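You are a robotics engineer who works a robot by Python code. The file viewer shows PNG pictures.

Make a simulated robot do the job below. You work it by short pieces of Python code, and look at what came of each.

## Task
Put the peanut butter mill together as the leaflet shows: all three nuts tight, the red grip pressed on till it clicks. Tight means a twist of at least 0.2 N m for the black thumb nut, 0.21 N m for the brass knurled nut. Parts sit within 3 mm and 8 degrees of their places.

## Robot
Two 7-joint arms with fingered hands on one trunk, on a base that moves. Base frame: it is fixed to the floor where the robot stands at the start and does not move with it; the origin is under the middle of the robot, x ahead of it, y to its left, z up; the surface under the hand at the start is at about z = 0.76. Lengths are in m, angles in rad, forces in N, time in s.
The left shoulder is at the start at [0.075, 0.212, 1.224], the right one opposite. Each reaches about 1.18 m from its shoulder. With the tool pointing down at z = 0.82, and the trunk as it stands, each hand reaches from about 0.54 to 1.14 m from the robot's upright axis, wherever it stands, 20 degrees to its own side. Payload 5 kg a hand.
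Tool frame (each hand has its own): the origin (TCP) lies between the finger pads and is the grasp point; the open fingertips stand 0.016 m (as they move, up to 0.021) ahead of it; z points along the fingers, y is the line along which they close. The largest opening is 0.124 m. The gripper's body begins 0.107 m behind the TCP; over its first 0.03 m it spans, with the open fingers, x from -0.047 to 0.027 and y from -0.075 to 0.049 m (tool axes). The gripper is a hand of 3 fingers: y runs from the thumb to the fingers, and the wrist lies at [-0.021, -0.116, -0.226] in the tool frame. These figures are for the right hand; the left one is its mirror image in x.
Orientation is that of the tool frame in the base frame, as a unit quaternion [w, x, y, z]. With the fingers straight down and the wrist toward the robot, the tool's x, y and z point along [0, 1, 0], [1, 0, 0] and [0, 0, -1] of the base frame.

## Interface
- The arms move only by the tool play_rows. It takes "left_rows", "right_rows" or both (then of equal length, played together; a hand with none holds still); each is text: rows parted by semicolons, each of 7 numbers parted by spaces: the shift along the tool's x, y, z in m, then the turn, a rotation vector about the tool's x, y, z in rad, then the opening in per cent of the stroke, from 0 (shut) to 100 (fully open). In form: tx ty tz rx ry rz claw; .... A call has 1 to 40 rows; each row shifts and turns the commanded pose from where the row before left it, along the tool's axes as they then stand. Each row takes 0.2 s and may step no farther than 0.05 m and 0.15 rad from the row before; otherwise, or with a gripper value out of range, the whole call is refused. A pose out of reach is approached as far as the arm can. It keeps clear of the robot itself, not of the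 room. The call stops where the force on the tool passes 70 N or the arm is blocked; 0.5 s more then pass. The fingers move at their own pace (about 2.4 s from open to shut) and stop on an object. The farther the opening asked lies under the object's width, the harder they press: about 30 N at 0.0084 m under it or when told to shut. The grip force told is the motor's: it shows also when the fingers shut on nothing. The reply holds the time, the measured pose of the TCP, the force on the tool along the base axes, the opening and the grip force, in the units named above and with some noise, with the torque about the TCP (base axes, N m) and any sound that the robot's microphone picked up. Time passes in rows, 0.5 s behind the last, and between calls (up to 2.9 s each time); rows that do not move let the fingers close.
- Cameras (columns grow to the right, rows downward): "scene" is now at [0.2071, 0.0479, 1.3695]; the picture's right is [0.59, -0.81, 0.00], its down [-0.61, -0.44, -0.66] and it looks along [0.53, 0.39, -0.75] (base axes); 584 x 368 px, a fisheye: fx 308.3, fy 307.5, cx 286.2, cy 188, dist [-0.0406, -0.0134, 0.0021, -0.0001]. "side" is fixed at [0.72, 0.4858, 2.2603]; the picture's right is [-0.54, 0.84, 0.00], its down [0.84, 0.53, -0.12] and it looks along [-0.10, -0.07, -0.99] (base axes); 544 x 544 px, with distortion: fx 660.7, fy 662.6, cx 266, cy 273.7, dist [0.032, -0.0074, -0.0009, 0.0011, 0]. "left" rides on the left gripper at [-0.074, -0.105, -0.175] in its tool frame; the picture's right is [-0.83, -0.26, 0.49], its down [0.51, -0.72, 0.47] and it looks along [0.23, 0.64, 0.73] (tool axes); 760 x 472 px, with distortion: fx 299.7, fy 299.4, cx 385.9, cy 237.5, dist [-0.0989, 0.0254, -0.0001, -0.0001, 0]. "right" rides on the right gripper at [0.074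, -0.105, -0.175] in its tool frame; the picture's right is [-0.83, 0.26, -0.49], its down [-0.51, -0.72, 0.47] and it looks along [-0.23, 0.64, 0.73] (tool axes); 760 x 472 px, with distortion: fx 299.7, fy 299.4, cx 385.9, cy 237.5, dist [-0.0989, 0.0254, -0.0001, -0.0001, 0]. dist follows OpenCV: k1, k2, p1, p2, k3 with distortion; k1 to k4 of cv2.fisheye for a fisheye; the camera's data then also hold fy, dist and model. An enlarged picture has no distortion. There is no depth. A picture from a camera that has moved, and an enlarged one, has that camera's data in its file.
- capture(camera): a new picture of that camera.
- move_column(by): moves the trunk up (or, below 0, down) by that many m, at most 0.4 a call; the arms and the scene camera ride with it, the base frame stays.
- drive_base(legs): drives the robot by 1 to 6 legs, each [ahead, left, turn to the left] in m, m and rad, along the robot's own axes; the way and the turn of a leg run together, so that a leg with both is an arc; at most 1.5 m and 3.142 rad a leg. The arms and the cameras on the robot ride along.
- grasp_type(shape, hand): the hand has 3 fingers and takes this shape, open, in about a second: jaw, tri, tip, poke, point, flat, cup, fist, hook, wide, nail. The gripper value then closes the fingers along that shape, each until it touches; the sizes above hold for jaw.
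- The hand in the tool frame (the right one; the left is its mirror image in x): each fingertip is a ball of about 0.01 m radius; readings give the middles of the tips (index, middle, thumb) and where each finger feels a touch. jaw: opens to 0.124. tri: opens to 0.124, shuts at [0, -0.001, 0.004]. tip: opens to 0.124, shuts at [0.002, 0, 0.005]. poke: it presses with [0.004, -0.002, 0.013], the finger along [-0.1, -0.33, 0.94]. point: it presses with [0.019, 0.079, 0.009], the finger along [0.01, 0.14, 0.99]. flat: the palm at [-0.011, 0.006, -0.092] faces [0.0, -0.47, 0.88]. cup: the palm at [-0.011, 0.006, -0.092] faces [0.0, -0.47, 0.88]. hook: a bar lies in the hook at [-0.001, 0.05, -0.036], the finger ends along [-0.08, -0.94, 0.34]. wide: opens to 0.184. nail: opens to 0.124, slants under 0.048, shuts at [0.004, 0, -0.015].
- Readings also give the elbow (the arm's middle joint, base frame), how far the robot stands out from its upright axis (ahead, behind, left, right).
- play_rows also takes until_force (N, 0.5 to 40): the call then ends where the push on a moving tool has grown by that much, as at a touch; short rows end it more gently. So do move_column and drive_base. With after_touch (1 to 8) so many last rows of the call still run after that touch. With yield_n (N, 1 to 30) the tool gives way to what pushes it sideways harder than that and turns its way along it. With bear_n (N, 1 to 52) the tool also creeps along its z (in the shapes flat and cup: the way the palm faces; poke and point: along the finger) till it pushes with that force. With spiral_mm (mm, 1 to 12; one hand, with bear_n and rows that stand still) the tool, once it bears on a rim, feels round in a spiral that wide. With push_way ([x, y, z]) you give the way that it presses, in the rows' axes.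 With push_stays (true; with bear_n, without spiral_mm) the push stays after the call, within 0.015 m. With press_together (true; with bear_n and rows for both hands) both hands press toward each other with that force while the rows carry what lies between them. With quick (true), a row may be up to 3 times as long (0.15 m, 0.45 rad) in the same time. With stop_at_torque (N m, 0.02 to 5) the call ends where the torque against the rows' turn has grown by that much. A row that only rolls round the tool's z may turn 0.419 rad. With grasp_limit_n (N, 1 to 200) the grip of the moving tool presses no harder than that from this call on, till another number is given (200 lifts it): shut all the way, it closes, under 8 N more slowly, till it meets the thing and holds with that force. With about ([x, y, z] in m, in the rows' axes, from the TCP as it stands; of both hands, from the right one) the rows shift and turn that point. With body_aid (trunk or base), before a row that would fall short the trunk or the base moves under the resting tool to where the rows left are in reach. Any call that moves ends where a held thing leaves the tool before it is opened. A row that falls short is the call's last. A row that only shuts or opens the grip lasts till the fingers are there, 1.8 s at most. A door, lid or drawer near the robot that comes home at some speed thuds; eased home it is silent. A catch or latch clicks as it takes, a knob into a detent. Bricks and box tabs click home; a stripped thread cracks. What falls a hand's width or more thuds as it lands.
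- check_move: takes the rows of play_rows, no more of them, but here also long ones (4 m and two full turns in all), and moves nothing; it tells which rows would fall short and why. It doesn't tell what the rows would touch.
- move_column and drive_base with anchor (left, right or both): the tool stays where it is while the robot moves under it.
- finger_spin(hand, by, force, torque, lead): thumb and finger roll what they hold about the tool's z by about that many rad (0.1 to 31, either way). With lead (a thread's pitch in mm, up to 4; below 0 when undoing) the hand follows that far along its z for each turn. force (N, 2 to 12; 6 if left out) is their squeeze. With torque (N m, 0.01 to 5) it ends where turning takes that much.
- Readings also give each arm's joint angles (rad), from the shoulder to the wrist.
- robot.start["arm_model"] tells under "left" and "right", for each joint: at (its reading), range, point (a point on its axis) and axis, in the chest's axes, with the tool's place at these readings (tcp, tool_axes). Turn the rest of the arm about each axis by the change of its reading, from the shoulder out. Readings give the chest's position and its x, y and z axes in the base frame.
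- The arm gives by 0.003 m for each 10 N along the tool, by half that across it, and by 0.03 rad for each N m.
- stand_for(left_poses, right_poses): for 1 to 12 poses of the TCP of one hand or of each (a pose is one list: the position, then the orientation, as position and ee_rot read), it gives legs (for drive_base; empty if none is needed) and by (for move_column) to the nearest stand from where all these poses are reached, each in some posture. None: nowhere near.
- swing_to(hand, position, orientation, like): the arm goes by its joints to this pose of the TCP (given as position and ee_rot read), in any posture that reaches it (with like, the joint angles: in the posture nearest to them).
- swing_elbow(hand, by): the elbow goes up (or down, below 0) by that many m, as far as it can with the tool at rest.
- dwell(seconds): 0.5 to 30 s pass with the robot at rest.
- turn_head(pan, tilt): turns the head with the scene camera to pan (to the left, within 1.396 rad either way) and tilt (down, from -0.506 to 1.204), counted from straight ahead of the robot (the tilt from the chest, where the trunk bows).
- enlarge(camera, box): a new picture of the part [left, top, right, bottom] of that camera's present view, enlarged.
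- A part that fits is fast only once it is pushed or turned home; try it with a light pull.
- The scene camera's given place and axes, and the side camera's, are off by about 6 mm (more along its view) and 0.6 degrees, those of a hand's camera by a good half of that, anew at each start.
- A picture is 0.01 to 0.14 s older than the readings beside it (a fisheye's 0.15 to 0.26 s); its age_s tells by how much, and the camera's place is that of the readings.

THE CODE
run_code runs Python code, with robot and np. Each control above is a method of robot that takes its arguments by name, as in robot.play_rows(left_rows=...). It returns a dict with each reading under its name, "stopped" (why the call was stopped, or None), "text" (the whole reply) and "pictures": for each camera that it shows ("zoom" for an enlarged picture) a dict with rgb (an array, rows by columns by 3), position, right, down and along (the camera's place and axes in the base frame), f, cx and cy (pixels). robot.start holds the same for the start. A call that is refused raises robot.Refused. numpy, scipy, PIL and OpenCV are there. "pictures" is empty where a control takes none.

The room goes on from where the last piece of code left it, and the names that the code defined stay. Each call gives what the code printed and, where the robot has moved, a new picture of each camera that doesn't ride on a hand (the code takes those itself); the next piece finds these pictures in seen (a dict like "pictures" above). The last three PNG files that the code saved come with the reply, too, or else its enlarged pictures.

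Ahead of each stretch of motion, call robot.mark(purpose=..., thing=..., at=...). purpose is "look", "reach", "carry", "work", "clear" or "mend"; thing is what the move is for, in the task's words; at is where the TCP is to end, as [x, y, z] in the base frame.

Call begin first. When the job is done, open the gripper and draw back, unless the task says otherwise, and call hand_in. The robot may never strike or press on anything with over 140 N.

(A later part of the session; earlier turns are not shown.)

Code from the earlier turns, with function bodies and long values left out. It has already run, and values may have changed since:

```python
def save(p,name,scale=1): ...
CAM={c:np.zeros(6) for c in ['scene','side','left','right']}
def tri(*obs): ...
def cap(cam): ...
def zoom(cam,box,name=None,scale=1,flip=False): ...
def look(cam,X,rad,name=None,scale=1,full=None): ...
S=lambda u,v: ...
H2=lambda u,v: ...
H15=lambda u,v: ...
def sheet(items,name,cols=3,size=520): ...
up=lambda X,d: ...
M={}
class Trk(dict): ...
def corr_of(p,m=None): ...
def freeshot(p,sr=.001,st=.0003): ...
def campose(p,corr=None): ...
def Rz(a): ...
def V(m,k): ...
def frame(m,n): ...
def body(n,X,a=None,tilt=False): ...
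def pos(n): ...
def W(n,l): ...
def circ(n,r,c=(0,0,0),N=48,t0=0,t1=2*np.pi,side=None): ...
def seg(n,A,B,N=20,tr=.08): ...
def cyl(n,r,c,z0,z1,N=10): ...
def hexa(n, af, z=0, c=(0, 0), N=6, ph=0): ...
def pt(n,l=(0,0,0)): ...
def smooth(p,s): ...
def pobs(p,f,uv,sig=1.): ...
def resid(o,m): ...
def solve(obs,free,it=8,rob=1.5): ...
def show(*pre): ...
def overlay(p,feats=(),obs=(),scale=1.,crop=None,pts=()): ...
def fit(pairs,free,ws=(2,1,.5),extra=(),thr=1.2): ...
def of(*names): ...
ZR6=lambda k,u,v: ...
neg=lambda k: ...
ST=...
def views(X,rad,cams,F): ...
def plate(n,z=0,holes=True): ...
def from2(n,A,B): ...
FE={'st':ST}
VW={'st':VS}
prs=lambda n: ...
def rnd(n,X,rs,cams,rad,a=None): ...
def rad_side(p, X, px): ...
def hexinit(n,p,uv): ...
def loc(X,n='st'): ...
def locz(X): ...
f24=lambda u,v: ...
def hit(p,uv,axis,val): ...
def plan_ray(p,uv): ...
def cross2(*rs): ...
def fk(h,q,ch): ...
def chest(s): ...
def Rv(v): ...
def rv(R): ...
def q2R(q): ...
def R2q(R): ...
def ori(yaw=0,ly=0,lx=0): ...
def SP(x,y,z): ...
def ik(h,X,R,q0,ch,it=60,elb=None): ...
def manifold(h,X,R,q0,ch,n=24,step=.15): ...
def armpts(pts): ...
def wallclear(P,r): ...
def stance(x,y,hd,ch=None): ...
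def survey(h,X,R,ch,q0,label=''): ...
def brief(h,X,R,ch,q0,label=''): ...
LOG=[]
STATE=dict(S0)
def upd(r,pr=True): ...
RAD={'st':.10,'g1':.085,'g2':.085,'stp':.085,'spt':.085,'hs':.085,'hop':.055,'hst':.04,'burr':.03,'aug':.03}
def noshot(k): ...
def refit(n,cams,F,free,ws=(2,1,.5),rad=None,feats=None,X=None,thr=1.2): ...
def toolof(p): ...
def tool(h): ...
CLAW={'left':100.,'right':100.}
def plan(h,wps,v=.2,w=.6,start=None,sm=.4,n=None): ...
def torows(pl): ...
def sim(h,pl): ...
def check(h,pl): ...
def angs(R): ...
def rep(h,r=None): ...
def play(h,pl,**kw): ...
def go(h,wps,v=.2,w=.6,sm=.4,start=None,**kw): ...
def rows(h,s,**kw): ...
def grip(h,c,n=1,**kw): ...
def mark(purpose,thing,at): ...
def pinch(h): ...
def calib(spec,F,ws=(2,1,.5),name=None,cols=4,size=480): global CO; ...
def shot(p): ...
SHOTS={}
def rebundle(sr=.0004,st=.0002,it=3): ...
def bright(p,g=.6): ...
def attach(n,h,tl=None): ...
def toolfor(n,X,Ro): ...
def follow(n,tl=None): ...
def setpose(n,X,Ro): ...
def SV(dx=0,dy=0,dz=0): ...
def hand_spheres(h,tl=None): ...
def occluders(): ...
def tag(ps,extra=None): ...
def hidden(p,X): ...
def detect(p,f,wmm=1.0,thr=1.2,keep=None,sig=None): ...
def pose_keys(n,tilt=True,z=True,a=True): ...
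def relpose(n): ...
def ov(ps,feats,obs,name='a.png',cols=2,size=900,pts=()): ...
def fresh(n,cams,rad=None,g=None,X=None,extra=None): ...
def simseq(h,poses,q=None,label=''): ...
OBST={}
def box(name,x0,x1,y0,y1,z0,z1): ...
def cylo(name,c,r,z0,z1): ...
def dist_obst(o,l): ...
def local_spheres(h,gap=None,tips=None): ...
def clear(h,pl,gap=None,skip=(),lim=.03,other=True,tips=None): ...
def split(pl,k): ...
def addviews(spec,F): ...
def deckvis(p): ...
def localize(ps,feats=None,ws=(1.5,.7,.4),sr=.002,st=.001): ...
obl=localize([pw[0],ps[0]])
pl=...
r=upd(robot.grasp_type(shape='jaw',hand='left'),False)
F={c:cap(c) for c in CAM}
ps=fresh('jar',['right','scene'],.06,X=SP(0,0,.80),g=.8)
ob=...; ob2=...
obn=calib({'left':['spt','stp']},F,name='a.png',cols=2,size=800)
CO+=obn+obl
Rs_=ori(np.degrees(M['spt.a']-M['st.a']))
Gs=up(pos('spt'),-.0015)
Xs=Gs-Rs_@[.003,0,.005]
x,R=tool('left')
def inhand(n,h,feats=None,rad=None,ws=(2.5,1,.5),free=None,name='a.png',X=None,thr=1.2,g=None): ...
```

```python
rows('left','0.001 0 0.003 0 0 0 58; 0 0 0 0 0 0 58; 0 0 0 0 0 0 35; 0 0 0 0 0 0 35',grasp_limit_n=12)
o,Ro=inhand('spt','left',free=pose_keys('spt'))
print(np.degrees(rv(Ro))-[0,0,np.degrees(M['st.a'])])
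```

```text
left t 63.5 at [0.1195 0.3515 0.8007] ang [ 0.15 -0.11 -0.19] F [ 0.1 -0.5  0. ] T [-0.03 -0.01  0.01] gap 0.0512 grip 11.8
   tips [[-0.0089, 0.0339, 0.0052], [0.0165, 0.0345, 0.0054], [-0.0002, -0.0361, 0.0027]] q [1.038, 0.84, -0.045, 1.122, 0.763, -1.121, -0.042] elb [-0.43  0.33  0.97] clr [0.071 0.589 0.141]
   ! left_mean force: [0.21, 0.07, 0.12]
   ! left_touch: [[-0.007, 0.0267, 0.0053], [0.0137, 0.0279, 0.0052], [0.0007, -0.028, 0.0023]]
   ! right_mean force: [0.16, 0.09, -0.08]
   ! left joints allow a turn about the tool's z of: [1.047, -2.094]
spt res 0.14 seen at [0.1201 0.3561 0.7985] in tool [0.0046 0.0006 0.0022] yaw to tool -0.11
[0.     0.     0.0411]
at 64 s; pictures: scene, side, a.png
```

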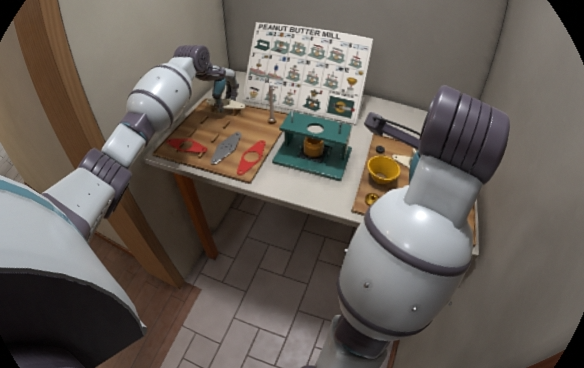

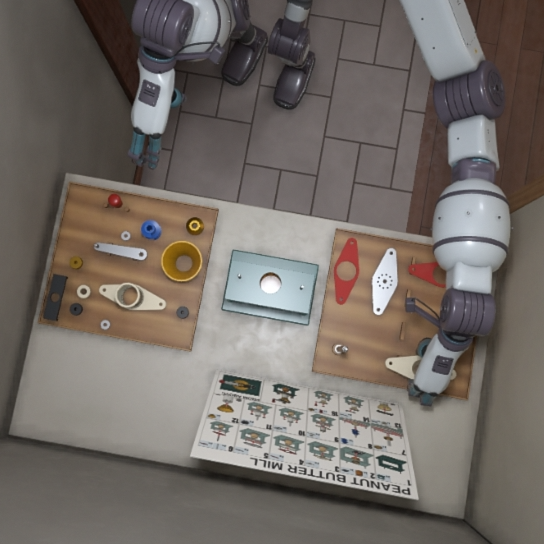

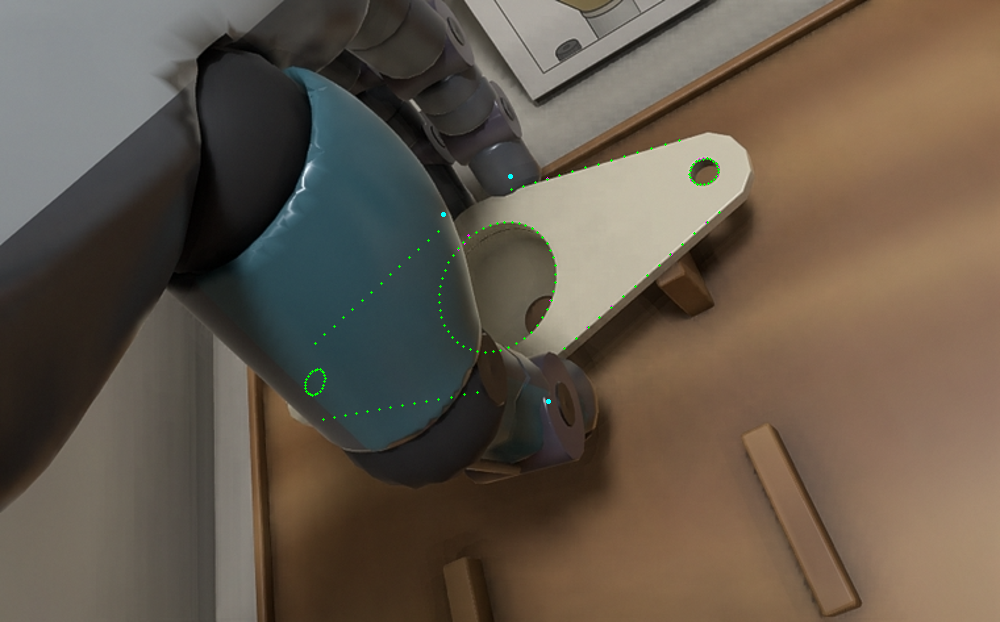

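```python
jf=set(id(f) for f in FE['jar'].values())
def uses(o,n):
    t=Trk(M); t.used=set(); o['f'](t,campose(o['p'])[1]); return n+'.x' in t.used
CO=[o_ for o_ in CO if not uses(o_,'jar')]
body('A',o,M['spt.a'],tilt=True); setpose('A',o,Ro); FE['A']=plate('A'); FE['A']['c']=circ('A','sp.r'); RAD['A']=.095
attach('A','left'); del OBST['spout'],OBST['spoutE']
x,R=tool('left'); ZS_=M['st.z']+.040
Xh,Rh=toolfor('A',SP(0,0,ZS_+.006+.005),Rz(M['st.a']))
pl=plan('left',[(up(x,.035),None,{'v':.07}),(SP(.06,.31,.94),Rh),(SP(.015,.17,.965),Rh),(up(Xh,.04)+SV(0,.01),Rh),(Xh,Rh,{'v':.07})],v=.18)
check('left',pl); clear('left',pl,gap=.052)
mark('carry','spout plate',Xh-[0,0,.035])
play('left',pl); follow('A')
def measure(n,cams=('left','right','scene'),feats=None,ws=(2,1,.5,.35),free=None,stf=None,name='a.png',rad=None,X=None,extra=None,stocc=None,thr=1.2):
    ps=fresh(n,list(cams),rad,X=X,extra=extra); ob=[]
    fs=list((feats or FE[n]).values()); sf=stf or ST
    keys=set()
    for p in ps:
        keys|=set(freeshot(p,.003,.001))
    for w in ws:
        ob=[detect(p,f,w,thr) for p in ps for f in fs]
        ob+=[detect(p,f,min(w,1.5),thr,None if stocc is None else stocc(p)) for p in ps for k,f in sf.items() if not(p['cam']=='side' and k[0]=='s')]
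        fr=free or pose_keys(n); e=solve(ob,lambda k:k in keys or fr(k),it=4)
    print('res %.2f'%e,{p['cam']:(np.array([M[f'{shot(p)}_{i}'] for i in range(6)])*1000).round(1).tolist() for p in ps}); relpose(n)
    if name: ov(ps,fs+list(sf.values()),ob,name,2,950)
    return ob
def plateocc(n,th=.006):
    def mk(p):
        R,o=frame(M,n); C=(campose(p)[1]-o)@R
        def k(uv,X):
            l=(X-o)@R; ok=np.ones(len(X),bool)
            for z in (0,-th):
                t=(z-C[2])/(l[:,2]-C[2]); q=C+(l-C)*t[:,None]
                ok&=~((t<1)&(np.abs(q[:,1])<.08)&(np.abs(q[:,0])<.0318-.272*np.abs(q[:,1])+.0005))
            return ok
        return k
    return mk
ob=measure('A',stocc=plateocc('A'),X=SP(0,0,.895))
print('holes',locz(W('A',[0,M['st.sy'],-.006])),locz(W('A',[0,-M['st.sy'],-.006])))
```

```text
sim rows 20 q [ 1.07  0.68 -0.29  1.87  0.48 -1.64  0.62] minmargin [1.86 1.08 2.27 0.64 2.07 0.32 2.38] elb [-0.41  0.26  0.92] clr [0.066 0.474 0.143]
every row is in reach
left fingertips at the last pose, as now bent (base frame): [[0.632, 0.415, 0.915], [0.623, 0.438, 0.915], [0.564, 0.396, 0.917]]
clear: table 20.9 mm (row 1)
left t 67.9 at [-0.0013 -0.0032  0.9186] ang [ 0.08 -0.16 -0.15] F [ 0.1 -1.5 -0.9] T [-0.04  0.04  0.04] gap 0.0504 grip 11.9
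   tips [[-0.0089, 0.0339, 0.0052], [0.0149, 0.0354, 0.0049], [-0.0002, -0.0361, 0.0027]] q [1.063, 0.677, -0.283, 1.874, 0.476, -1.646, 0.616] elb [-0.41  0.26  0.92] clr [0.208 0.477 0.179]
   ! left_touch: [[-0.0065, 0.0267, 0.0049], [0.0132, 0.0282, 0.0049], [0.0007, -0.0284, 0.0033]]
   ! left joints allow a turn about the tool's z of: [3.665, -0.698]
res 1.07 {'left': [-1.2, 1.3, -1.5, 0.5, -0.4, -1.6], 'right': [-2.9, -0.4, -1.8, 0.4, -1.6, 0.1], 'scene': [0.9, -1.9, 1.5, 1.2, 1.3, 1.5]}
A at [-0.0023  0.0005  0.9181] yaw -0.81 top leans (x,y) deg [ 0.3  -0.25]
holes [-0.0014  0.0664  0.9124] [-0.0032 -0.0655  0.9118]
at 68 s; pictures: scene, side, a.png
```

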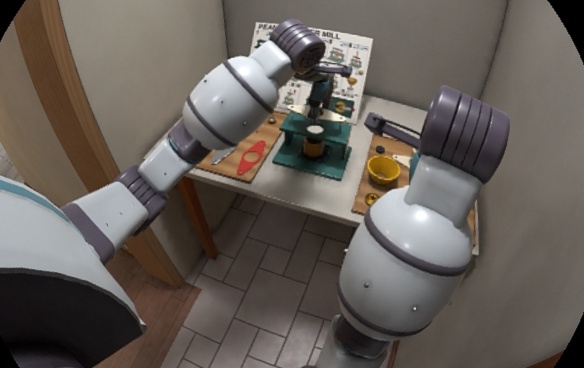

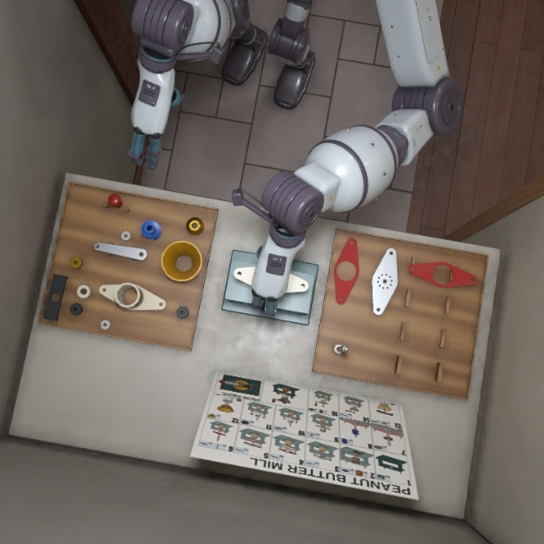

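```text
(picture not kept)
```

```python
def reset_shots(ps):
    for p in ps:
        for i in range(6):
            if f'{shot(p)}_{i}' in M: M[f'{shot(p)}_{i}']=0.
def measure(n,cams=('left','right','scene','side'),feats=None,ws=(2,1,.5,.35),free=None,stf=None,name='a.png',rad=None,X=None,extra=None,stocc=None,thr=1.2,sel=None,more=(),size=950):
    ps=fresh(n,list(cams),rad,X=X,extra=extra)
    for c,X_,r_ in more:
        p=look(c,X_,r_)
        if p is not None: ps+=tag([p],extra)
    VW[n]=ps; fd=feats or FE[n]; sf=stf or ST; keys=set()
    for p in ps:
        p['shot']='%s@t%.1f'%(p['cam'],STATE['t']); keys|=set(freeshot(p,*((.0002,.0002) if p['cam']=='side' else (.003,.001))))
    reset_shots(ps); so=[]
    sd_=lambda w:[detect(p,f,w,thr,None if stocc is None else stocc(p)) for p in ps for k,f in sf.items() if not(p['cam']=='side' and k[0]=='s')]
    for w in (1.5,.7): so=sd_(w); solve(so,keys,it=3)
    for w in ws:
        ob=[detect(p,f,w,thr) for p in ps for k,f in fd.items() if sel is None or sel(p,k)]+sd_(min(w,.5))
        fr=free or pose_keys(n); e=solve(ob,lambda k:k in keys or fr(k),it=4)
    print('res %.2f'%e,{p['cam']:(np.array([M[f'{shot(p)}_{i}'] for i in range(6)])*1000).round(1).tolist() for p in ps}); relpose(n)
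    if name: ov(ps,list(fd.values())+list(sf.values()),ob,name,2 if len(ps)<5 else 3,size if len(ps)<5 else 660)
    return ob
faredge=lambda p,k: p['cam']=='side' or k not in('e2','e3')
follow('A')
ob=measure('A',stocc=plateocc('A'),X=SP(0,0,.895),sel=faredge)
def holes(n,th=.006): print('holes (mm off studs)',((locz(W(n,[0,M['st.sy'],-th]))-[0,M['st.sy'],M['st.z']+.04])*1000).round(2),((locz(W(n,[0,-M['st.sy'],-th]))-[0,-M['st.sy'],M['st.z']+.04])*1000).round(2))
holes('A')
```

```text
res 1.12 {'left': [-4.2, 3.8, -0.1, -0.2, -1.3, -1.7], 'right': [-1.4, 0.1, -1.7, 0.3, -0.9, 0.0], 'scene': [1.0, -2.6, 5.4, 1.1, 0.8, 1.6], 'side': [0.2, -0.1, 0.0, -0.1, -0.1, -0.2]}
A at [-0.0017  0.0005  0.918 ] yaw -0.89 top leans (x,y) deg [ 0.42 -0.48]
holes (mm off studs) [-0.75  0.51  5.41] [-2.8   0.53  4.33]
at 68 s; pictures: a.png
```

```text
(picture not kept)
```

```python
def delta_to(n,h,X,Ro,tilt=True):
    x,R=tool(h); Rn,o=frame(M,n)
    dR=Ro@Rn.T if tilt else Rz(np.arctan2(Ro[1,0],Ro[0,0])-M[n+'.a'])
    return X+dR@(x-o),dR@R
attach('A','left')
Xt,Rt=delta_to('A','left',SP(0,0,ZS_+.006+.002),Rz(M['st.a']))
go('left',[(Xt,Rt,{'t':.4})],sm=.2); follow('A')
ob=measure('A',stocc=plateocc('A'),X=SP(0,0,.895),sel=faredge,ws=(1,.5,.35),name=None); holes('A')
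def holeviews(z=None,name='a.png',cams=('side',)):
    F={c:cap(c) for c in cams}
    sheet([look(c,SP(0,s*M['st.sy'],z or ZS_+.004),.014,full=F[c]) for c in cams for s in (1,-1)],name,2,600)
holeviews()
```

```text
left t 69.0 at [-0.0004 -0.0034  0.9173] ang [1.07 0.76 0.54] F [ 0.6 -0.3 -0.9] T [-0.   -0.03  0.01] gap 0.0505 grip 12.0
   tips [[-0.0089, 0.0339, 0.0052], [0.0149, 0.0354, 0.0049], [-0.0002, -0.0361, 0.0027]] q [1.056, 0.672, -0.278, 1.869, 0.463, -1.628, 0.632] elb [-0.42  0.26  0.92] clr [0.21  0.478 0.176]
   ! left_touch: [[-0.0073, 0.0269, 0.0045], [0.0131, 0.0283, 0.0049], [0.0006, -0.0276, 0.0032]]
   ! left joints allow a turn about the tool's z of: [3.665, -0.698]
res 0.93 {'left': [5.9, -3.9, -0.8, 2.1, 0.2, 1.6], 'right': [0.7, 0.6, -1.1, -0.2, -0.2, 0.7], 'scene': [-0.0, -0.1, -1.5, 0.5, 0.0, 0.1], 'side': [-0.1, 0.0, -0.0, 0.0, 0.1, -0.1]}
A at [-0.0001 -0.0002  0.9158] yaw 0.13 top leans (x,y) deg [-0.3   0.86]
holes (mm off studs) [-0.18 -0.33  1.66] [ 0.12 -0.32  3.65]
at 69 s; pictures: scene, side, a.png
```

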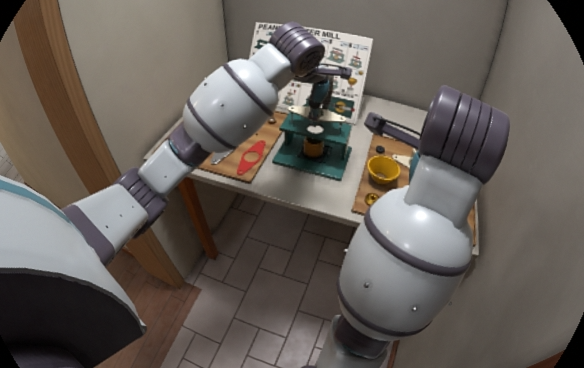

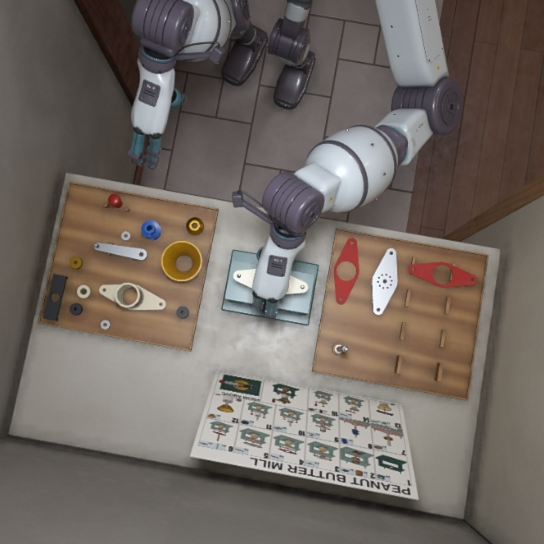

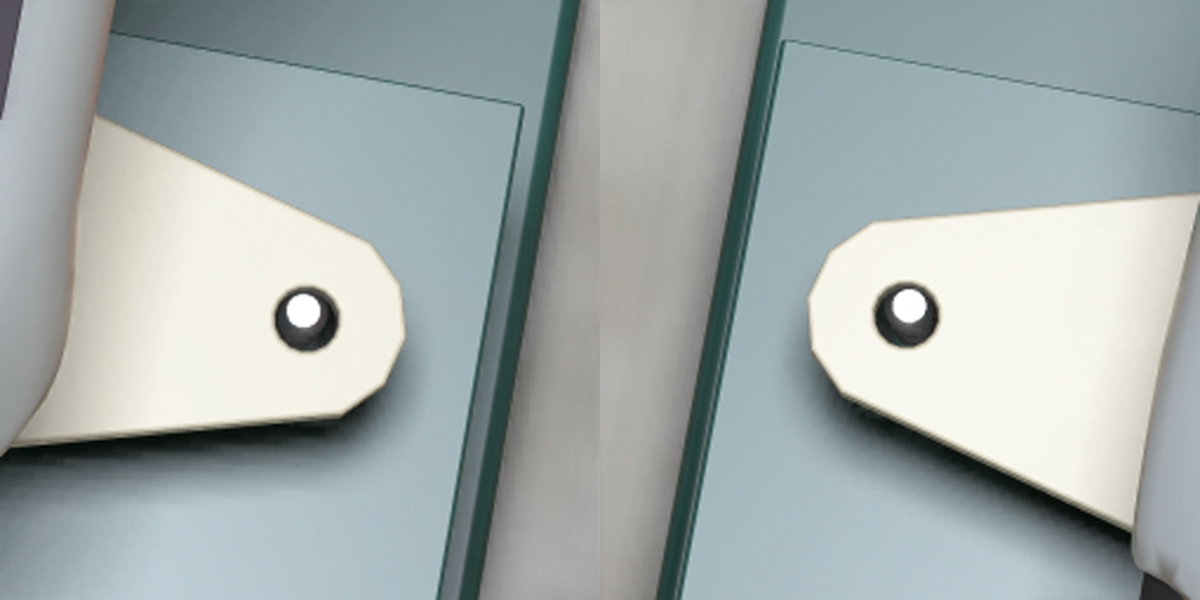

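```python
x,R=tool('left')
go('left',[(x+SV(0,.0003,-.035),None)],v=.025,sm=.2,until_force=3.5)
```

```text
left t 70.7 at [-0.0002 -0.0031  0.9003] ang [0.96 0.73 0.6 ] F [ 0.3 -0.5  0.2] T [-0.02 -0.    0.01] gap 0.0495 grip 11.9
   tips [[-0.0085, 0.0335, 0.0056], [0.0149, 0.0354, 0.0049], [0.0003, -0.0364, 0.0044]] q [1.028, 0.67, -0.278, 1.866, 0.452, -1.6, 0.632] elb [-0.42  0.26  0.91] clr [0.212 0.478 0.167]
   ! left_touch: [[-0.0061, 0.0269, 0.0043], [0.013, 0.0286, 0.0054], [0.0016, -0.0278, 0.0032]]
   ! left joints allow a turn about the tool's z of: [3.665, -0.698]
   ! stopped in row 6 (left hand): the force on the tool changed by as much as was asked; the commanded pose now lies on the row's line, as far along as the tool got
at 71 s; pictures: scene, side
```

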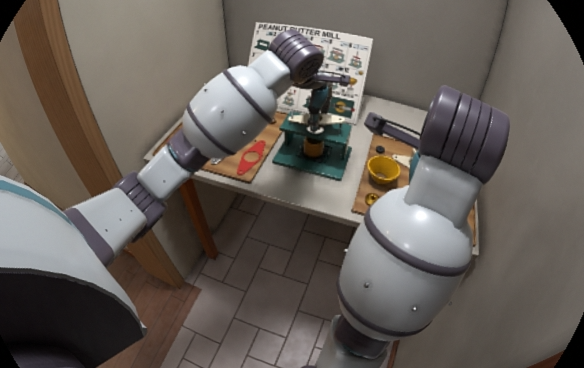

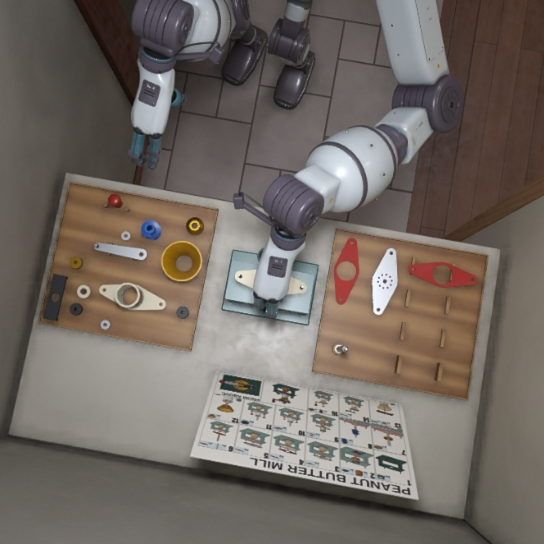

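```python
follow('A')
ob=measure('A',stocc=plateocc('A'),X=SP(0,0,.89),sel=faredge,ws=(3,1.5,.7,.35)); holes('A')
```

```text
res 1.45 {'left': [1.5, -2.4, -0.9, 1.0, -0.6, 1.1], 'right': [0.3, 0.5, -0.5, -0.5, -0.4, 0.9], 'scene': [-0.0, 0.1, -2.1, 0.2, 0.1, 0.5], 'side': [-0.1, -0.0, -0.0, -0.0, 0.0, -0.3]}
A at [0.0013 0.0016 0.8978] yaw -0.03 top leans (x,y) deg [-0.17  0.14]
holes (mm off studs) [  1.38   1.54 -15.5 ] [  1.32   1.54 -15.17]
at 71 s; pictures: a.png
```

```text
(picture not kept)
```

```python
setpose('A',SP(0,0,.898),Rz(M['st.a'])@Rv([np.radians(-13.5),0,0]))
ob=measure('A',stocc=plateocc('A'),X=SP(0,0,.89),sel=faredge,ws=(2,1,.5,.35)); holes('A'); holes('A',0)
```

```text
res 0.89 {'left': [-2.1, 1.6, -2.4, -0.6, -1.5, 0.3], 'right': [0.2, -0.3, -0.6, -0.1, -0.4, 1.0], 'scene': [0.3, -0.6, -1.1, 0.6, 0.3, 0.7], 'side': [0.0, 0.0, 0.0, 0.0, -0.0, -0.2]}
A at [0.0013 0.0018 0.8966] yaw 0.87 top leans (x,y) deg [ 0.48 12.63]
holes (mm off studs) [  0.2   -1.14 -30.99] [ 2.32  2.12 -1.93]
holes (mm off studs) [  0.25   0.18 -25.14] [2.37 3.44 3.92]
at 71 s; pictures: a.png
```

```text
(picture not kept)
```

```python
Ro=Rz(M['st.a'])@Rv([np.radians(-2.5),0,0])
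Xt,Rt=delta_to('A','left',SP(0,.0003,ZS_+.0015+.006-.0029),Ro)
x,R=tool('left'); attach('A','left'); print(locz(Xt),angs(Rt))
mark('mend','spout plate',Xt)
go('left',[(Xt,Rt,{'t':1.2})],sm=.3); follow('A')
ob=measure('A',stocc=plateocc('A'),X=SP(0,0,.895),sel=faredge,ws=(2,1,.5,.35)); holes('A')
```

```text
[-0.0017 -0.0052  0.9145] [-0.0608 -9.4933  1.2829]
left t 72.7 at [-0.0002 -0.0064  0.9157] ang [-0.13 -9.55  1.12] F [-0.2 -0.4 -0.9] T [ 0.02 -0.04  0.03] gap 0.0495 grip 11.9
   tips [[-0.0086, 0.0341, 0.0045], [0.0149, 0.0354, 0.0049], [-0.0012, -0.0372, 0.004]] q [1.112, 0.674, -0.394, 1.873, 0.349, -1.702, 0.588] elb [-0.4   0.25  0.93] clr [0.212 0.437 0.178]
   ! left_touch: [[-0.0069, 0.0269, 0.005], [0.0129, 0.0286, 0.0055], [0.0003, -0.0284, 0.0039]]
   ! left joints allow a turn about the tool's z of: [3.84, -0.524]
res 1.00 {'left': [0.0, -0.6, 2.1, 0.8, 0.0, 1.2], 'right': [0.7, -0.7, -1.0, -0.1, -0.3, 1.2], 'scene': [0.4, -0.6, -0.1, 0.2, 0.2, 0.3], 'side': [-0.0, -0.0, -0.1, -0.0, 0.0, -0.3]}
A at [ 0.001  -0.0007  0.9124] yaw 0.72 top leans (x,y) deg [1.12 2.22]
holes (mm off studs) [ 0.01 -0.94 -3.28] [ 1.71 -0.84  1.81]
at 73 s; pictures: scene, side, a.png
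```

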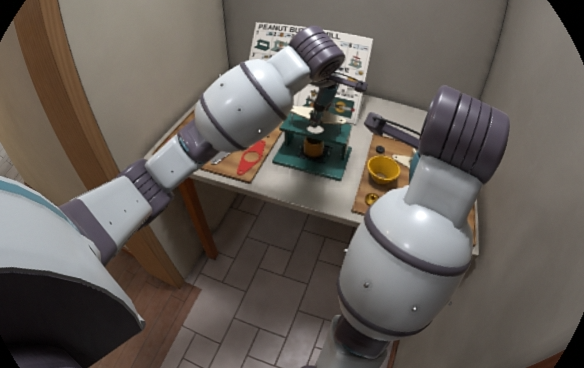

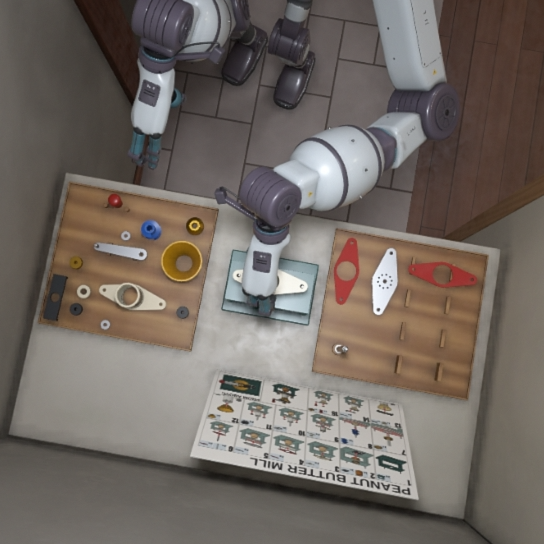

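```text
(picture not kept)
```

```python
def support(ob): return sum(float(np.sum(np.exp(-.5*(resid(o,M)*o['sig']/o['ppm']/.15)**2))) for o in ob if len(o['idx']))
def multi(n,inits,ps=None,feats=None,sel=None,free=None,ws=(2,1,.5,.35),thr=1.2,name='a.png',draw=()):
    ps=ps or VW[n]; fd=feats or FE[n]; R0_,o0=frame(M,n); best=None; Rs=Rz(M['st.a'])
    for d,r_ in inits:
        setpose(n,o0+Rs@np.array(d,float),Rv(Rs@np.radians(r_))@R0_)
        ob,e=fit([(p,f) for p in ps for k,f in fd.items() if sel is None or sel(p,k)],free or pose_keys(n),ws,thr=thr); s=support(ob)
        if best is None or s>best[0]: best=(s,frame(M,n),ob,e)
    setpose(n,best[1][1],best[1][0]); print('support %.0f res %.2f'%(best[0],best[3])); relpose(n)
    if name: ov(ps,list(fd.values())+list(draw),best[2],name,2 if len(ps)<5 else 3,950 if len(ps)<5 else 660)
    return best[2]
TILTS=[((0,0,0),(a_,0,0)) for a_ in (-4,-2,0,2,4,6)]
ob=multi('A',TILTS,sel=faredge); holes('A')
```

```text
support 153 res 1.24
A at [ 0.0008 -0.0008  0.9123] yaw 0.12 top leans (x,y) deg [ 0.19 -1.36]
holes (mm off studs) [ 0.64 -0.65  0.73] [ 0.9  -0.61 -2.41]
at 73 s; pictures: a.png
```

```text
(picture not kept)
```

```python
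x,R=tool('left'); attach('A','left')
mark('carry','spout plate',up(x,-.03))
go('left',[(x+SV(-.0008,.0007,0),None,{'t':.3}),(x+SV(-.0008,.0007,-.006),None)],v=.015,sm=.2,until_force=2.5); follow('A')
ob=measure('A',stocc=plateocc('A'),X=SP(0,0,.895),sel=faredge,ws=(1,),name=None)
ob=multi('A',TILTS[:5],sel=faredge); holes('A')
```

```text
left t 74.1 at [-0.0015 -0.0045  0.9085] ang [-0.15 -9.51  1.09] F [0.  0.  0.1] T [0.01 0.03 0.01] gap 0.0495 grip 11.9
   tips [[-0.0086, 0.0341, 0.0045], [0.0149, 0.0354, 0.0049], [-0.0001, -0.0376, 0.0041]] q [1.1, 0.675, -0.393, 1.874, 0.346, -1.691, 0.59] elb [-0.4   0.25  0.93] clr [0.211 0.438 0.175]
   ! left_touch: [[-0.0063, 0.0273, 0.0048], [0.0128, 0.0277, 0.0046], [0.001, -0.0281, 0.0049]]
   ! left joints allow a turn about the tool's z of: [3.84, -0.524]
res 0.93 {'left': [1.6, -0.6, -2.8, 0.4, -0.2, 0.1], 'right': [0.4, -0.5, -0.4, -0.3, -0.3, 1.1], 'scene': [0.5, -0.7, 0.2, 0.4, 0.3, 0.4], 'side': [0.0, 0.0, -0.0, 0.0, -0.0, -0.2]}
A at [-0.0009  0.0006  0.9054] yaw 0.04 top leans (x,y) deg [-0.69 -1.17]
support 172 res 1.02
A at [-0.0007  0.0005  0.9065] yaw -0.05 top leans (x,y) deg [-0.   -2.28]
holes (mm off studs) [-0.65  0.64 -4.01] [-0.77  0.75 -9.25]
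at 74 s; pictures: scene, side, a.png
```

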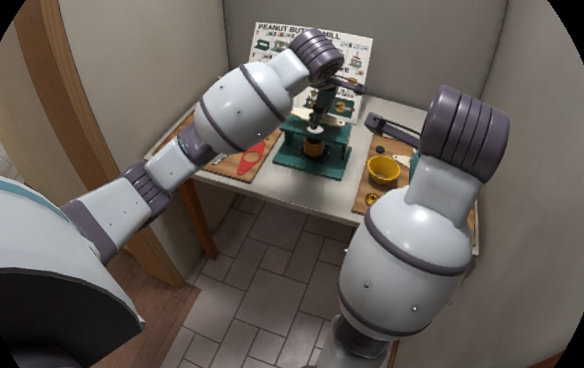

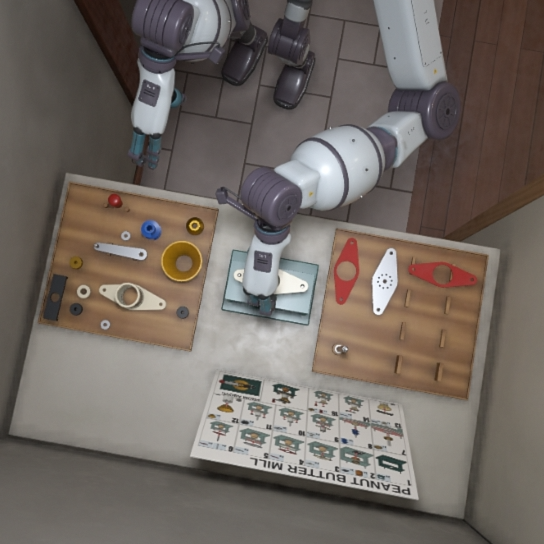

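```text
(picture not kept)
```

```python
import re
def cm_tips(h,row):
    r=robot.check_move(**{h+'_rows':row}); k=[k for k in r if 'fingertips' in k][0]; return np.array(r[k],float)
def commanded(h):
    x,R=tool(h); t=np.array(STATE[h+'_fingertips']); acc=[]
    for i in range(10):
        d=np.ones(3)*(i-4.5)*1e-4; acc.append(cm_tips(h,' '.join('%.6f'%v for v in R.T@d)+' 0 0 0 %.1f'%CLAW[h])-d)
    return (np.mean(acc,0)-(x+t@R.T))
print((commanded('left')@Rz(M['st.a'])*1000).round(2))
x,R=tool('left')
Xt,Rt=delta_to('A','left',SP(-.0003,.0002,.9065),Rz(M['st.a'])@Rv([np.radians(.7),0,0]))
go('left',[(up(Xt,-.004),Rt),(up(Xt,-.026),Rt)],v=.025,sm=.2,until_force=3.5); follow('A')
print((commanded('left')@Rz(M['st.a'])*1000).round(2))
ob=measure('A',stocc=plateocc('A'),X=SP(0,0,.885),sel=faredge,ws=(1,),name=None)
ob=multi('A',TILTS[:5],sel=faredge); holes('A')
```

```text
[[ 0.37  0.4   0.34]
 [ 0.02 -0.2   0.63]
 [ 1.03 -0.38  0.61]]
left t 76.2 at [-0.001  -0.0059  0.8834] ang [-0.17 -7.89  1.27] F [-0.1 -0.1  0.1] T [-0.02 -0.05 -0.01] gap 0.0495 grip 11.8
   tips [[-0.0081, 0.0328, 0.0051], [0.0149, 0.0354, 0.0049], [-0.0001, -0.0376, 0.0041]] q [1.058, 0.67, -0.379, 1.862, 0.342, -1.637, 0.604] elb [-0.42  0.26  0.92] clr [0.214 0.443 0.162]
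   ! left_touch: [[-0.0063, 0.0271, 0.0057], [0.0127, 0.0285, 0.0055], [0.0005, -0.0292, 0.004]]
   ! left joints allow a turn about the tool's z of: [3.84, -0.698]
   ! stopped in row 7 (left hand): the force on the tool changed by as much as was asked; the commanded pose now lies on the row's line, as far along as the tool got
[[ 0.45  1.09  1.25]
 [-0.19  1.09  1.04]
 [ 0.79  0.82  1.32]]
res 1.10 {'left': [2.6, -5.5, -1.4, 0.6, -0.6, 0.2], 'right': [0.3, -0.6, -0.6, -0.3, -0.5, 1.2], 'scene': [0.2, -0.6, -0.3, 0.4, 0.1, 0.6], 'side': [0.0, 0.1, -0.0, 0.1, 0.0, -0.2]}
A at [-0.     -0.0001  0.8801] yaw 0.02 top leans (x,y) deg [-1.46  0.38]
support 168 res 1.00
A at [ 0.0001 -0.0003  0.882 ] yaw -0.10 top leans (x,y) deg [-0.4   0.26]
holes (mm off studs) [  0.28  -0.31 -31.42] [  0.05  -0.31 -30.83]
at 76 s; pictures: scene, side, a.png
```

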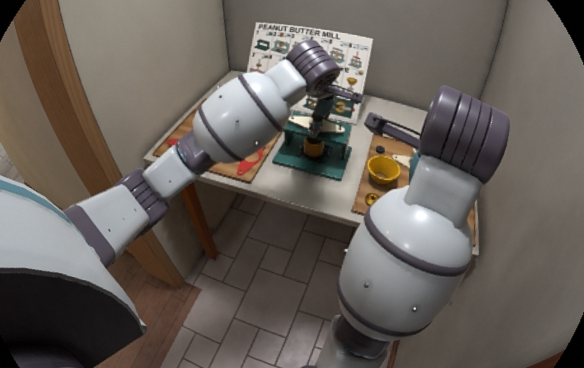

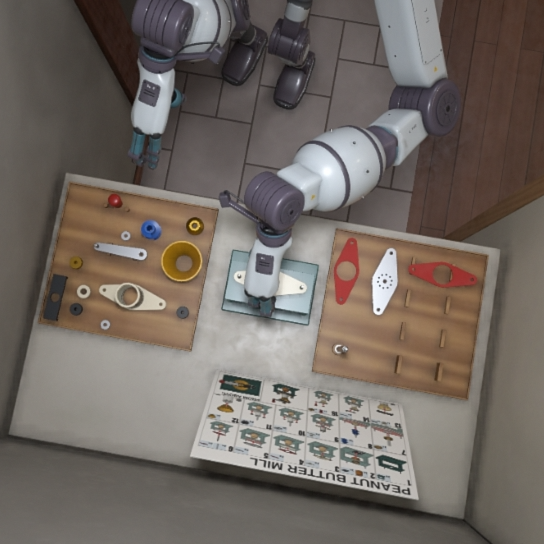

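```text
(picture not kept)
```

```python
x,R=tool('left')
pz=look('side',SP(-.07,.35,.772),.085,'b.png',1.6)
Rg=ori(np.degrees(M['g2.a']-M['st.a'])); Xg=pos('g2')-Rg@[.004,0,0]; Xg[2]=.765+.0178
mark('clear','spout plate',up(x,.05))
pl=plan('left',[(up(x,.001),None,{'claw':55,'t':.7}),(up(x,.05),None,{'v':.1}),(SP(-.05,.15,.94),Rg),(SP(-.095,.35,.87),Rg),(up(Xg,.035),Rg,{'v':.12})],v=.2)
check('left',pl); clear('left',pl)
a_,b_=split(pl,6); play('left',a_)
setpose('A',SP(0,0,M['st.z']+.006),Rz(M['st.a']))
ob=measure('A',stocc=plateocc('A'),X=SP(0,0,.885),sel=faredge,ws=(1.5,.7,.35)); holes('A')
```

```text
sim rows 20 q [ 0.29  0.89  0.49  1.76  0.86 -1.23  0.12] minmargin [1.44 1.07 2.07 0.54 2.   0.3  2.4 ] elb [-0.64  0.42  0.93] clr [0.037 0.443 0.161]
every row is in reach
left fingertips at the last pose, as now bent (base frame): [[0.394, 0.725, 0.815], [0.387, 0.747, 0.815], [0.326, 0.704, 0.816]]
clear: deck -0.2 mm (row 1), studL 17.9 mm (row 9)
left t 78.8 at [-0.0018 -0.006   0.9138] ang [-0.28 -7.9   1.29] F [ 0.   0.  -0.5] T [ 0.02 -0.02  0.04] gap 0.0686 grip 0.1
   tips [[-0.0083, 0.0442, 0.0047], [0.0148, 0.0427, 0.0059], [0.0001, -0.0449, 0.0035]] q [1.094, 0.67, -0.368, 1.878, 0.361, -1.686, 0.592] elb [-0.41  0.25  0.93] clr [0.213 0.444 0.176]
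   ! left joints allow a turn about the tool's z of: [3.84, -0.524]
res 0.66 {'left': [-0.4, -2.2, -0.7, 0.9, -0.8, 1.2], 'right': [0.8, -0.6, -0.5, -0.1, -0.3, 1.0], 'scene': [0.3, -0.7, -0.6, 0.4, 0.3, 0.8], 'side': [0.0, 0.1, -0.0, 0.1, -0.0, -0.2]}
A at [0.0001 0.     0.8722] yaw 0.13 top leans (x,y) deg [0.01 0.1 ]
holes (mm off studs) [ -0.08   0.04 -41.09] [  0.22   0.04 -40.86]
at 79 s; pictures: scene, side, b.png, a.png
```

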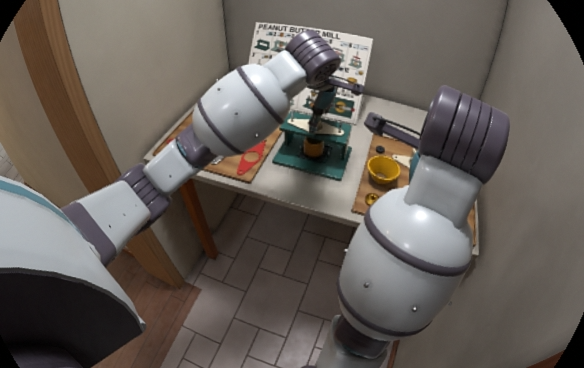

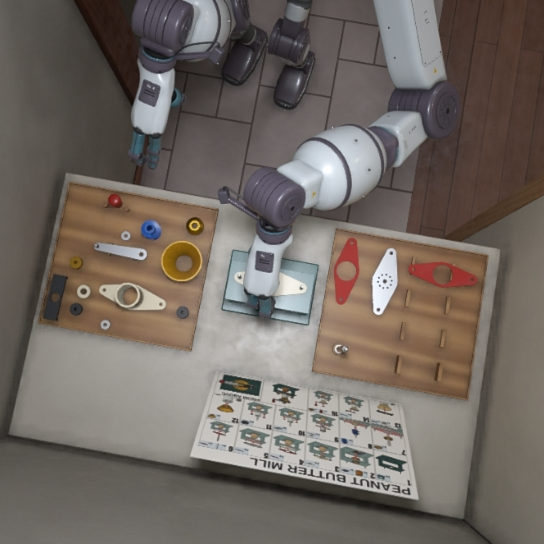

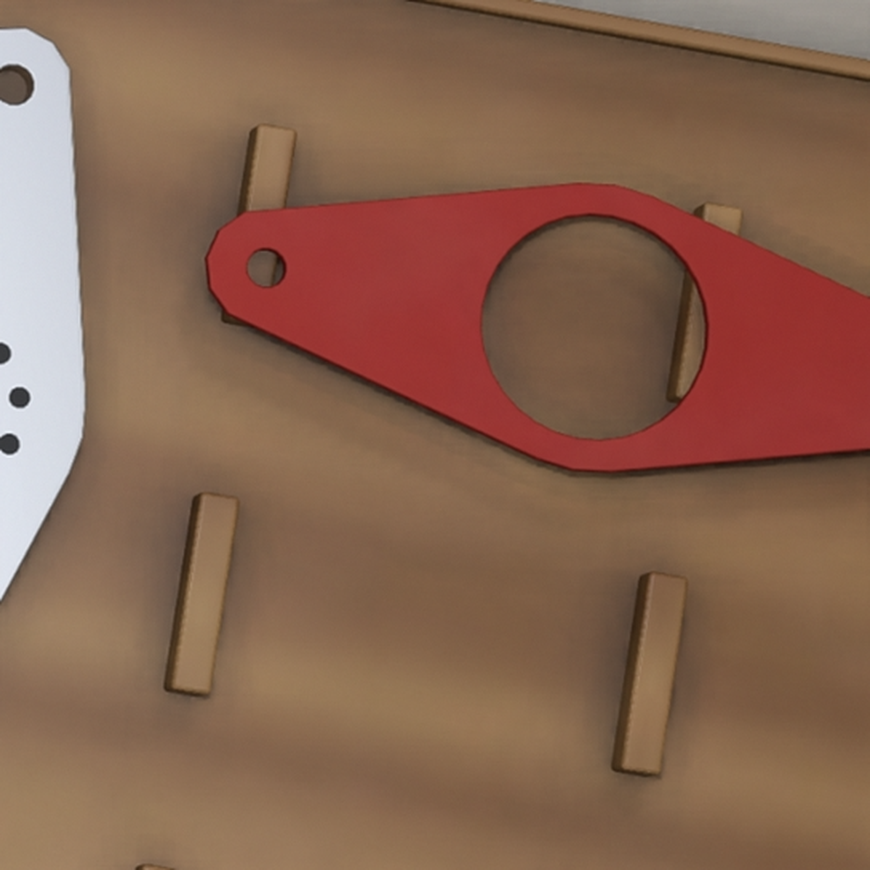

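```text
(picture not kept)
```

```python
x,R=tool('left')
Xg=pos('g2')-Rg@[.007,0.0005,0]; Xg[2]=.765+.0178
mark('reach','red gasket',Xg)
pl=plan('left',[(up(x,.025),None,{'v':.12}),(SP(-.05,.15,.94),Rg),(SP(-.095,.35,.87),Rg,{'claw':52}),(up(Xg,.04),Rg,{'v':.12}),(up(Xg,.014),Rg,{'v':.06})],v=.2)
clear('left',pl); play('left',pl)
print((commanded('left')@Rz(M['st.a'])*1000).mean(0).round(2))
o,Ro=inhand('g2','left',g=.8)
```

```text
clear: studL 21.0 mm (row 4), table 12.9 mm (row 17)
left t 82.6 at [-0.1001  0.371   0.7997] ang [ 0.08 -0.14 -0.11] F [0.8 0.  0.2] T [-0.01  0.04  0.01] gap 0.064 grip 0.1
   tips [[-0.0086, 0.0408, 0.0056], [0.0147, 0.0421, 0.0042], [0.0005, -0.0425, 0.004]] q [0.3, 0.848, 0.487, 1.756, 0.824, -1.222, 0.096] elb [-0.65  0.4   0.92] clr [0.043 0.607 0.198]
   ! left joints allow a turn about the tool's z of: [3.142, -1.571]
[ 1.45 -0.11 -0.1 ]
g2 res 0.42 seen at [-0.0968  0.3779  0.7769] in tool [0.0068 0.0033 0.0228] yaw to tool -0.22
at 83 s; pictures: scene, side, a.png
```

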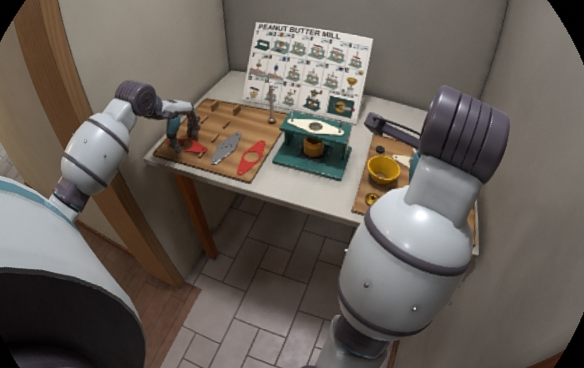

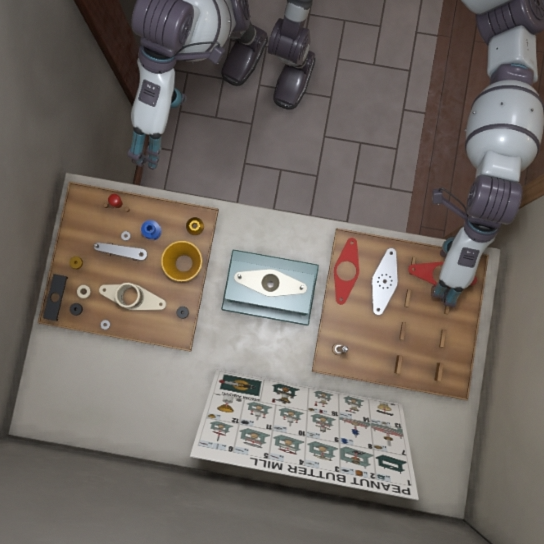

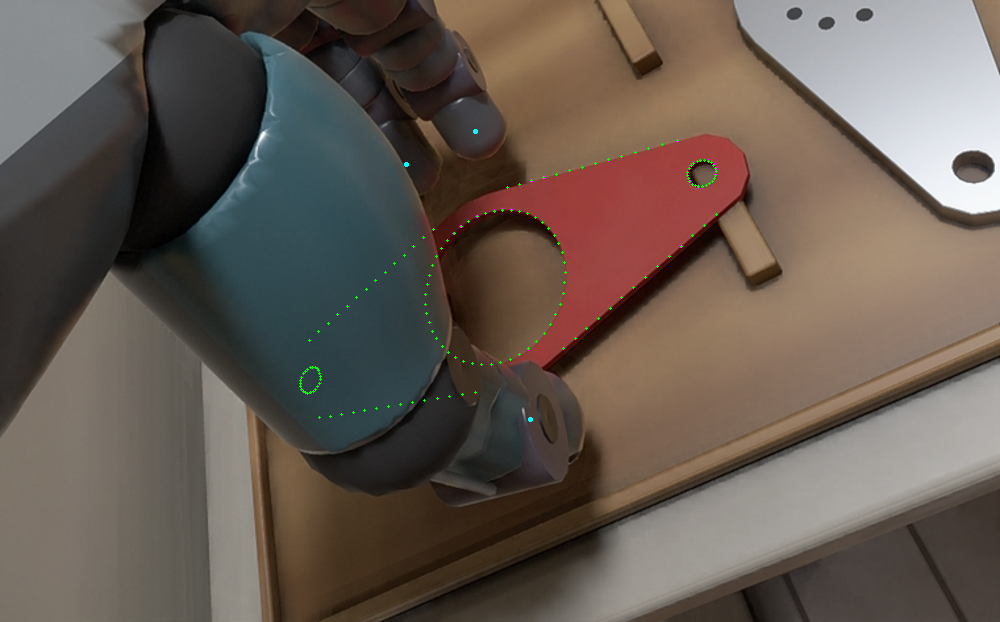

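```python
x,R=tool('left')
go('left',[(x+SV(.003,0,-.006),None),(x+SV(.003,0,-.022),None)],v=.025,sm=.2,until_force=2.5)
o,Ro=inhand('g2','left',g=.8)
```

```text
left t 84.4 at [-0.0957  0.3722  0.782 ] ang [ 0.16 -0.19 -0.04] F [-0.3 -0.4  0.5] T [0.02 0.   0.02] gap 0.0643 grip 0.0
   tips [[-0.0085, 0.0418, 0.0053], [0.0147, 0.0421, 0.0042], [0.0005, -0.0425, 0.004]] q [0.307, 0.836, 0.464, 1.73, 0.813, -1.19, 0.086] elb [-0.64  0.4   0.91] clr [0.044 0.606 0.179]
   ! left joints allow a turn about the tool's z of: [3.142, -4.014]
   ! stopped in row 6 (left hand): the force on the tool changed by as much as was asked; the commanded pose now lies on the row's line, as far along as the tool got
g2 res 0.45 seen at [-0.0962  0.3788  0.7769] in tool [ 0.0066 -0.0005  0.0051] yaw to tool -0.29
at 84 s; pictures: scene, side, a.png
```

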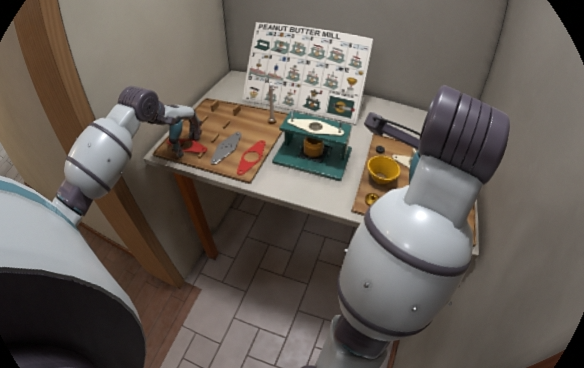

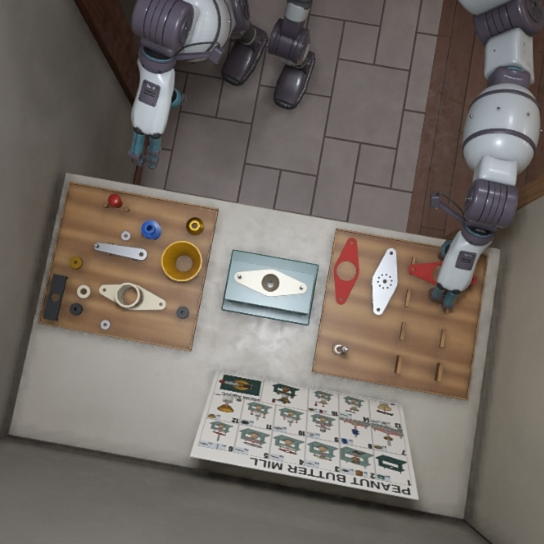

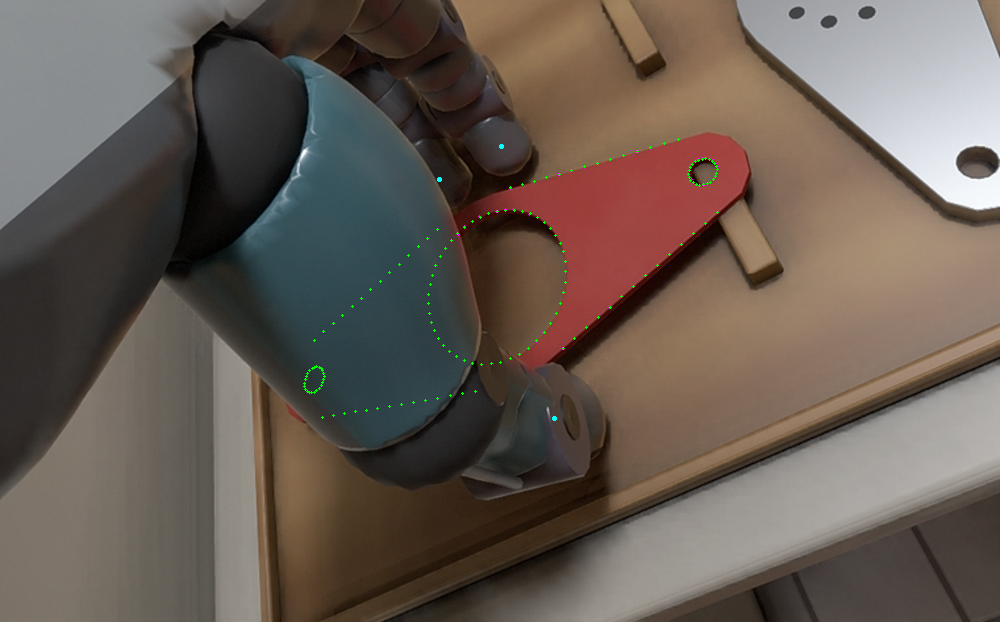

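```python
rows('left','0 0 0.002 0 0 0 52; 0 0 0 0 0 0 35; 0 0 0 0 0 0 35',grasp_limit_n=10)
body('B',o,M['g2.a'],tilt=True); FE['B']=plate('B'); FE['B']['c']=circ('B','gk.r'); RAD['B']=.095
o,Ro=inhand('B','left',free=pose_keys('B'),g=.8); setpose('B',o,Ro); relpose('B')
```

```text
left t 85.7 at [-0.096   0.3723  0.7818] ang [ 0.16 -0.17 -0.1 ] F [-1.9 -0.2  4.1] T [0.02 0.07 0.01] gap 0.0514 grip 10.1
   tips [[-0.0079, 0.0339, 0.0049], [0.0154, 0.0362, 0.0049], [-0.0007, -0.0375, 0.0042]] q [0.309, 0.838, 0.463, 1.728, 0.813, -1.19, 0.084] elb [-0.64  0.4   0.91] clr [0.044 0.605 0.18 ]
   ! left_mean force: [-0.09, -0.07, 3.91]
   ! left_touch: [[-0.0081, 0.0298, 0.0078], [0.0149, 0.0287, 0.005], [-0.0013, -0.0312, 0.0084]]
   ! right_mean force: [0.24, 0.09, -0.23]
   ! left joints allow a turn about the tool's z of: [3.142, -4.014]
B res 0.23 seen at [-0.096   0.3793  0.7777] in tool [0.0069 0.     0.0042] yaw to tool 0.99
B at [-0.096   0.3793  0.7777] yaw 1.16 top leans (x,y) deg [ 0.2  -0.53]
at 86 s; pictures: scene, side, a.png
```

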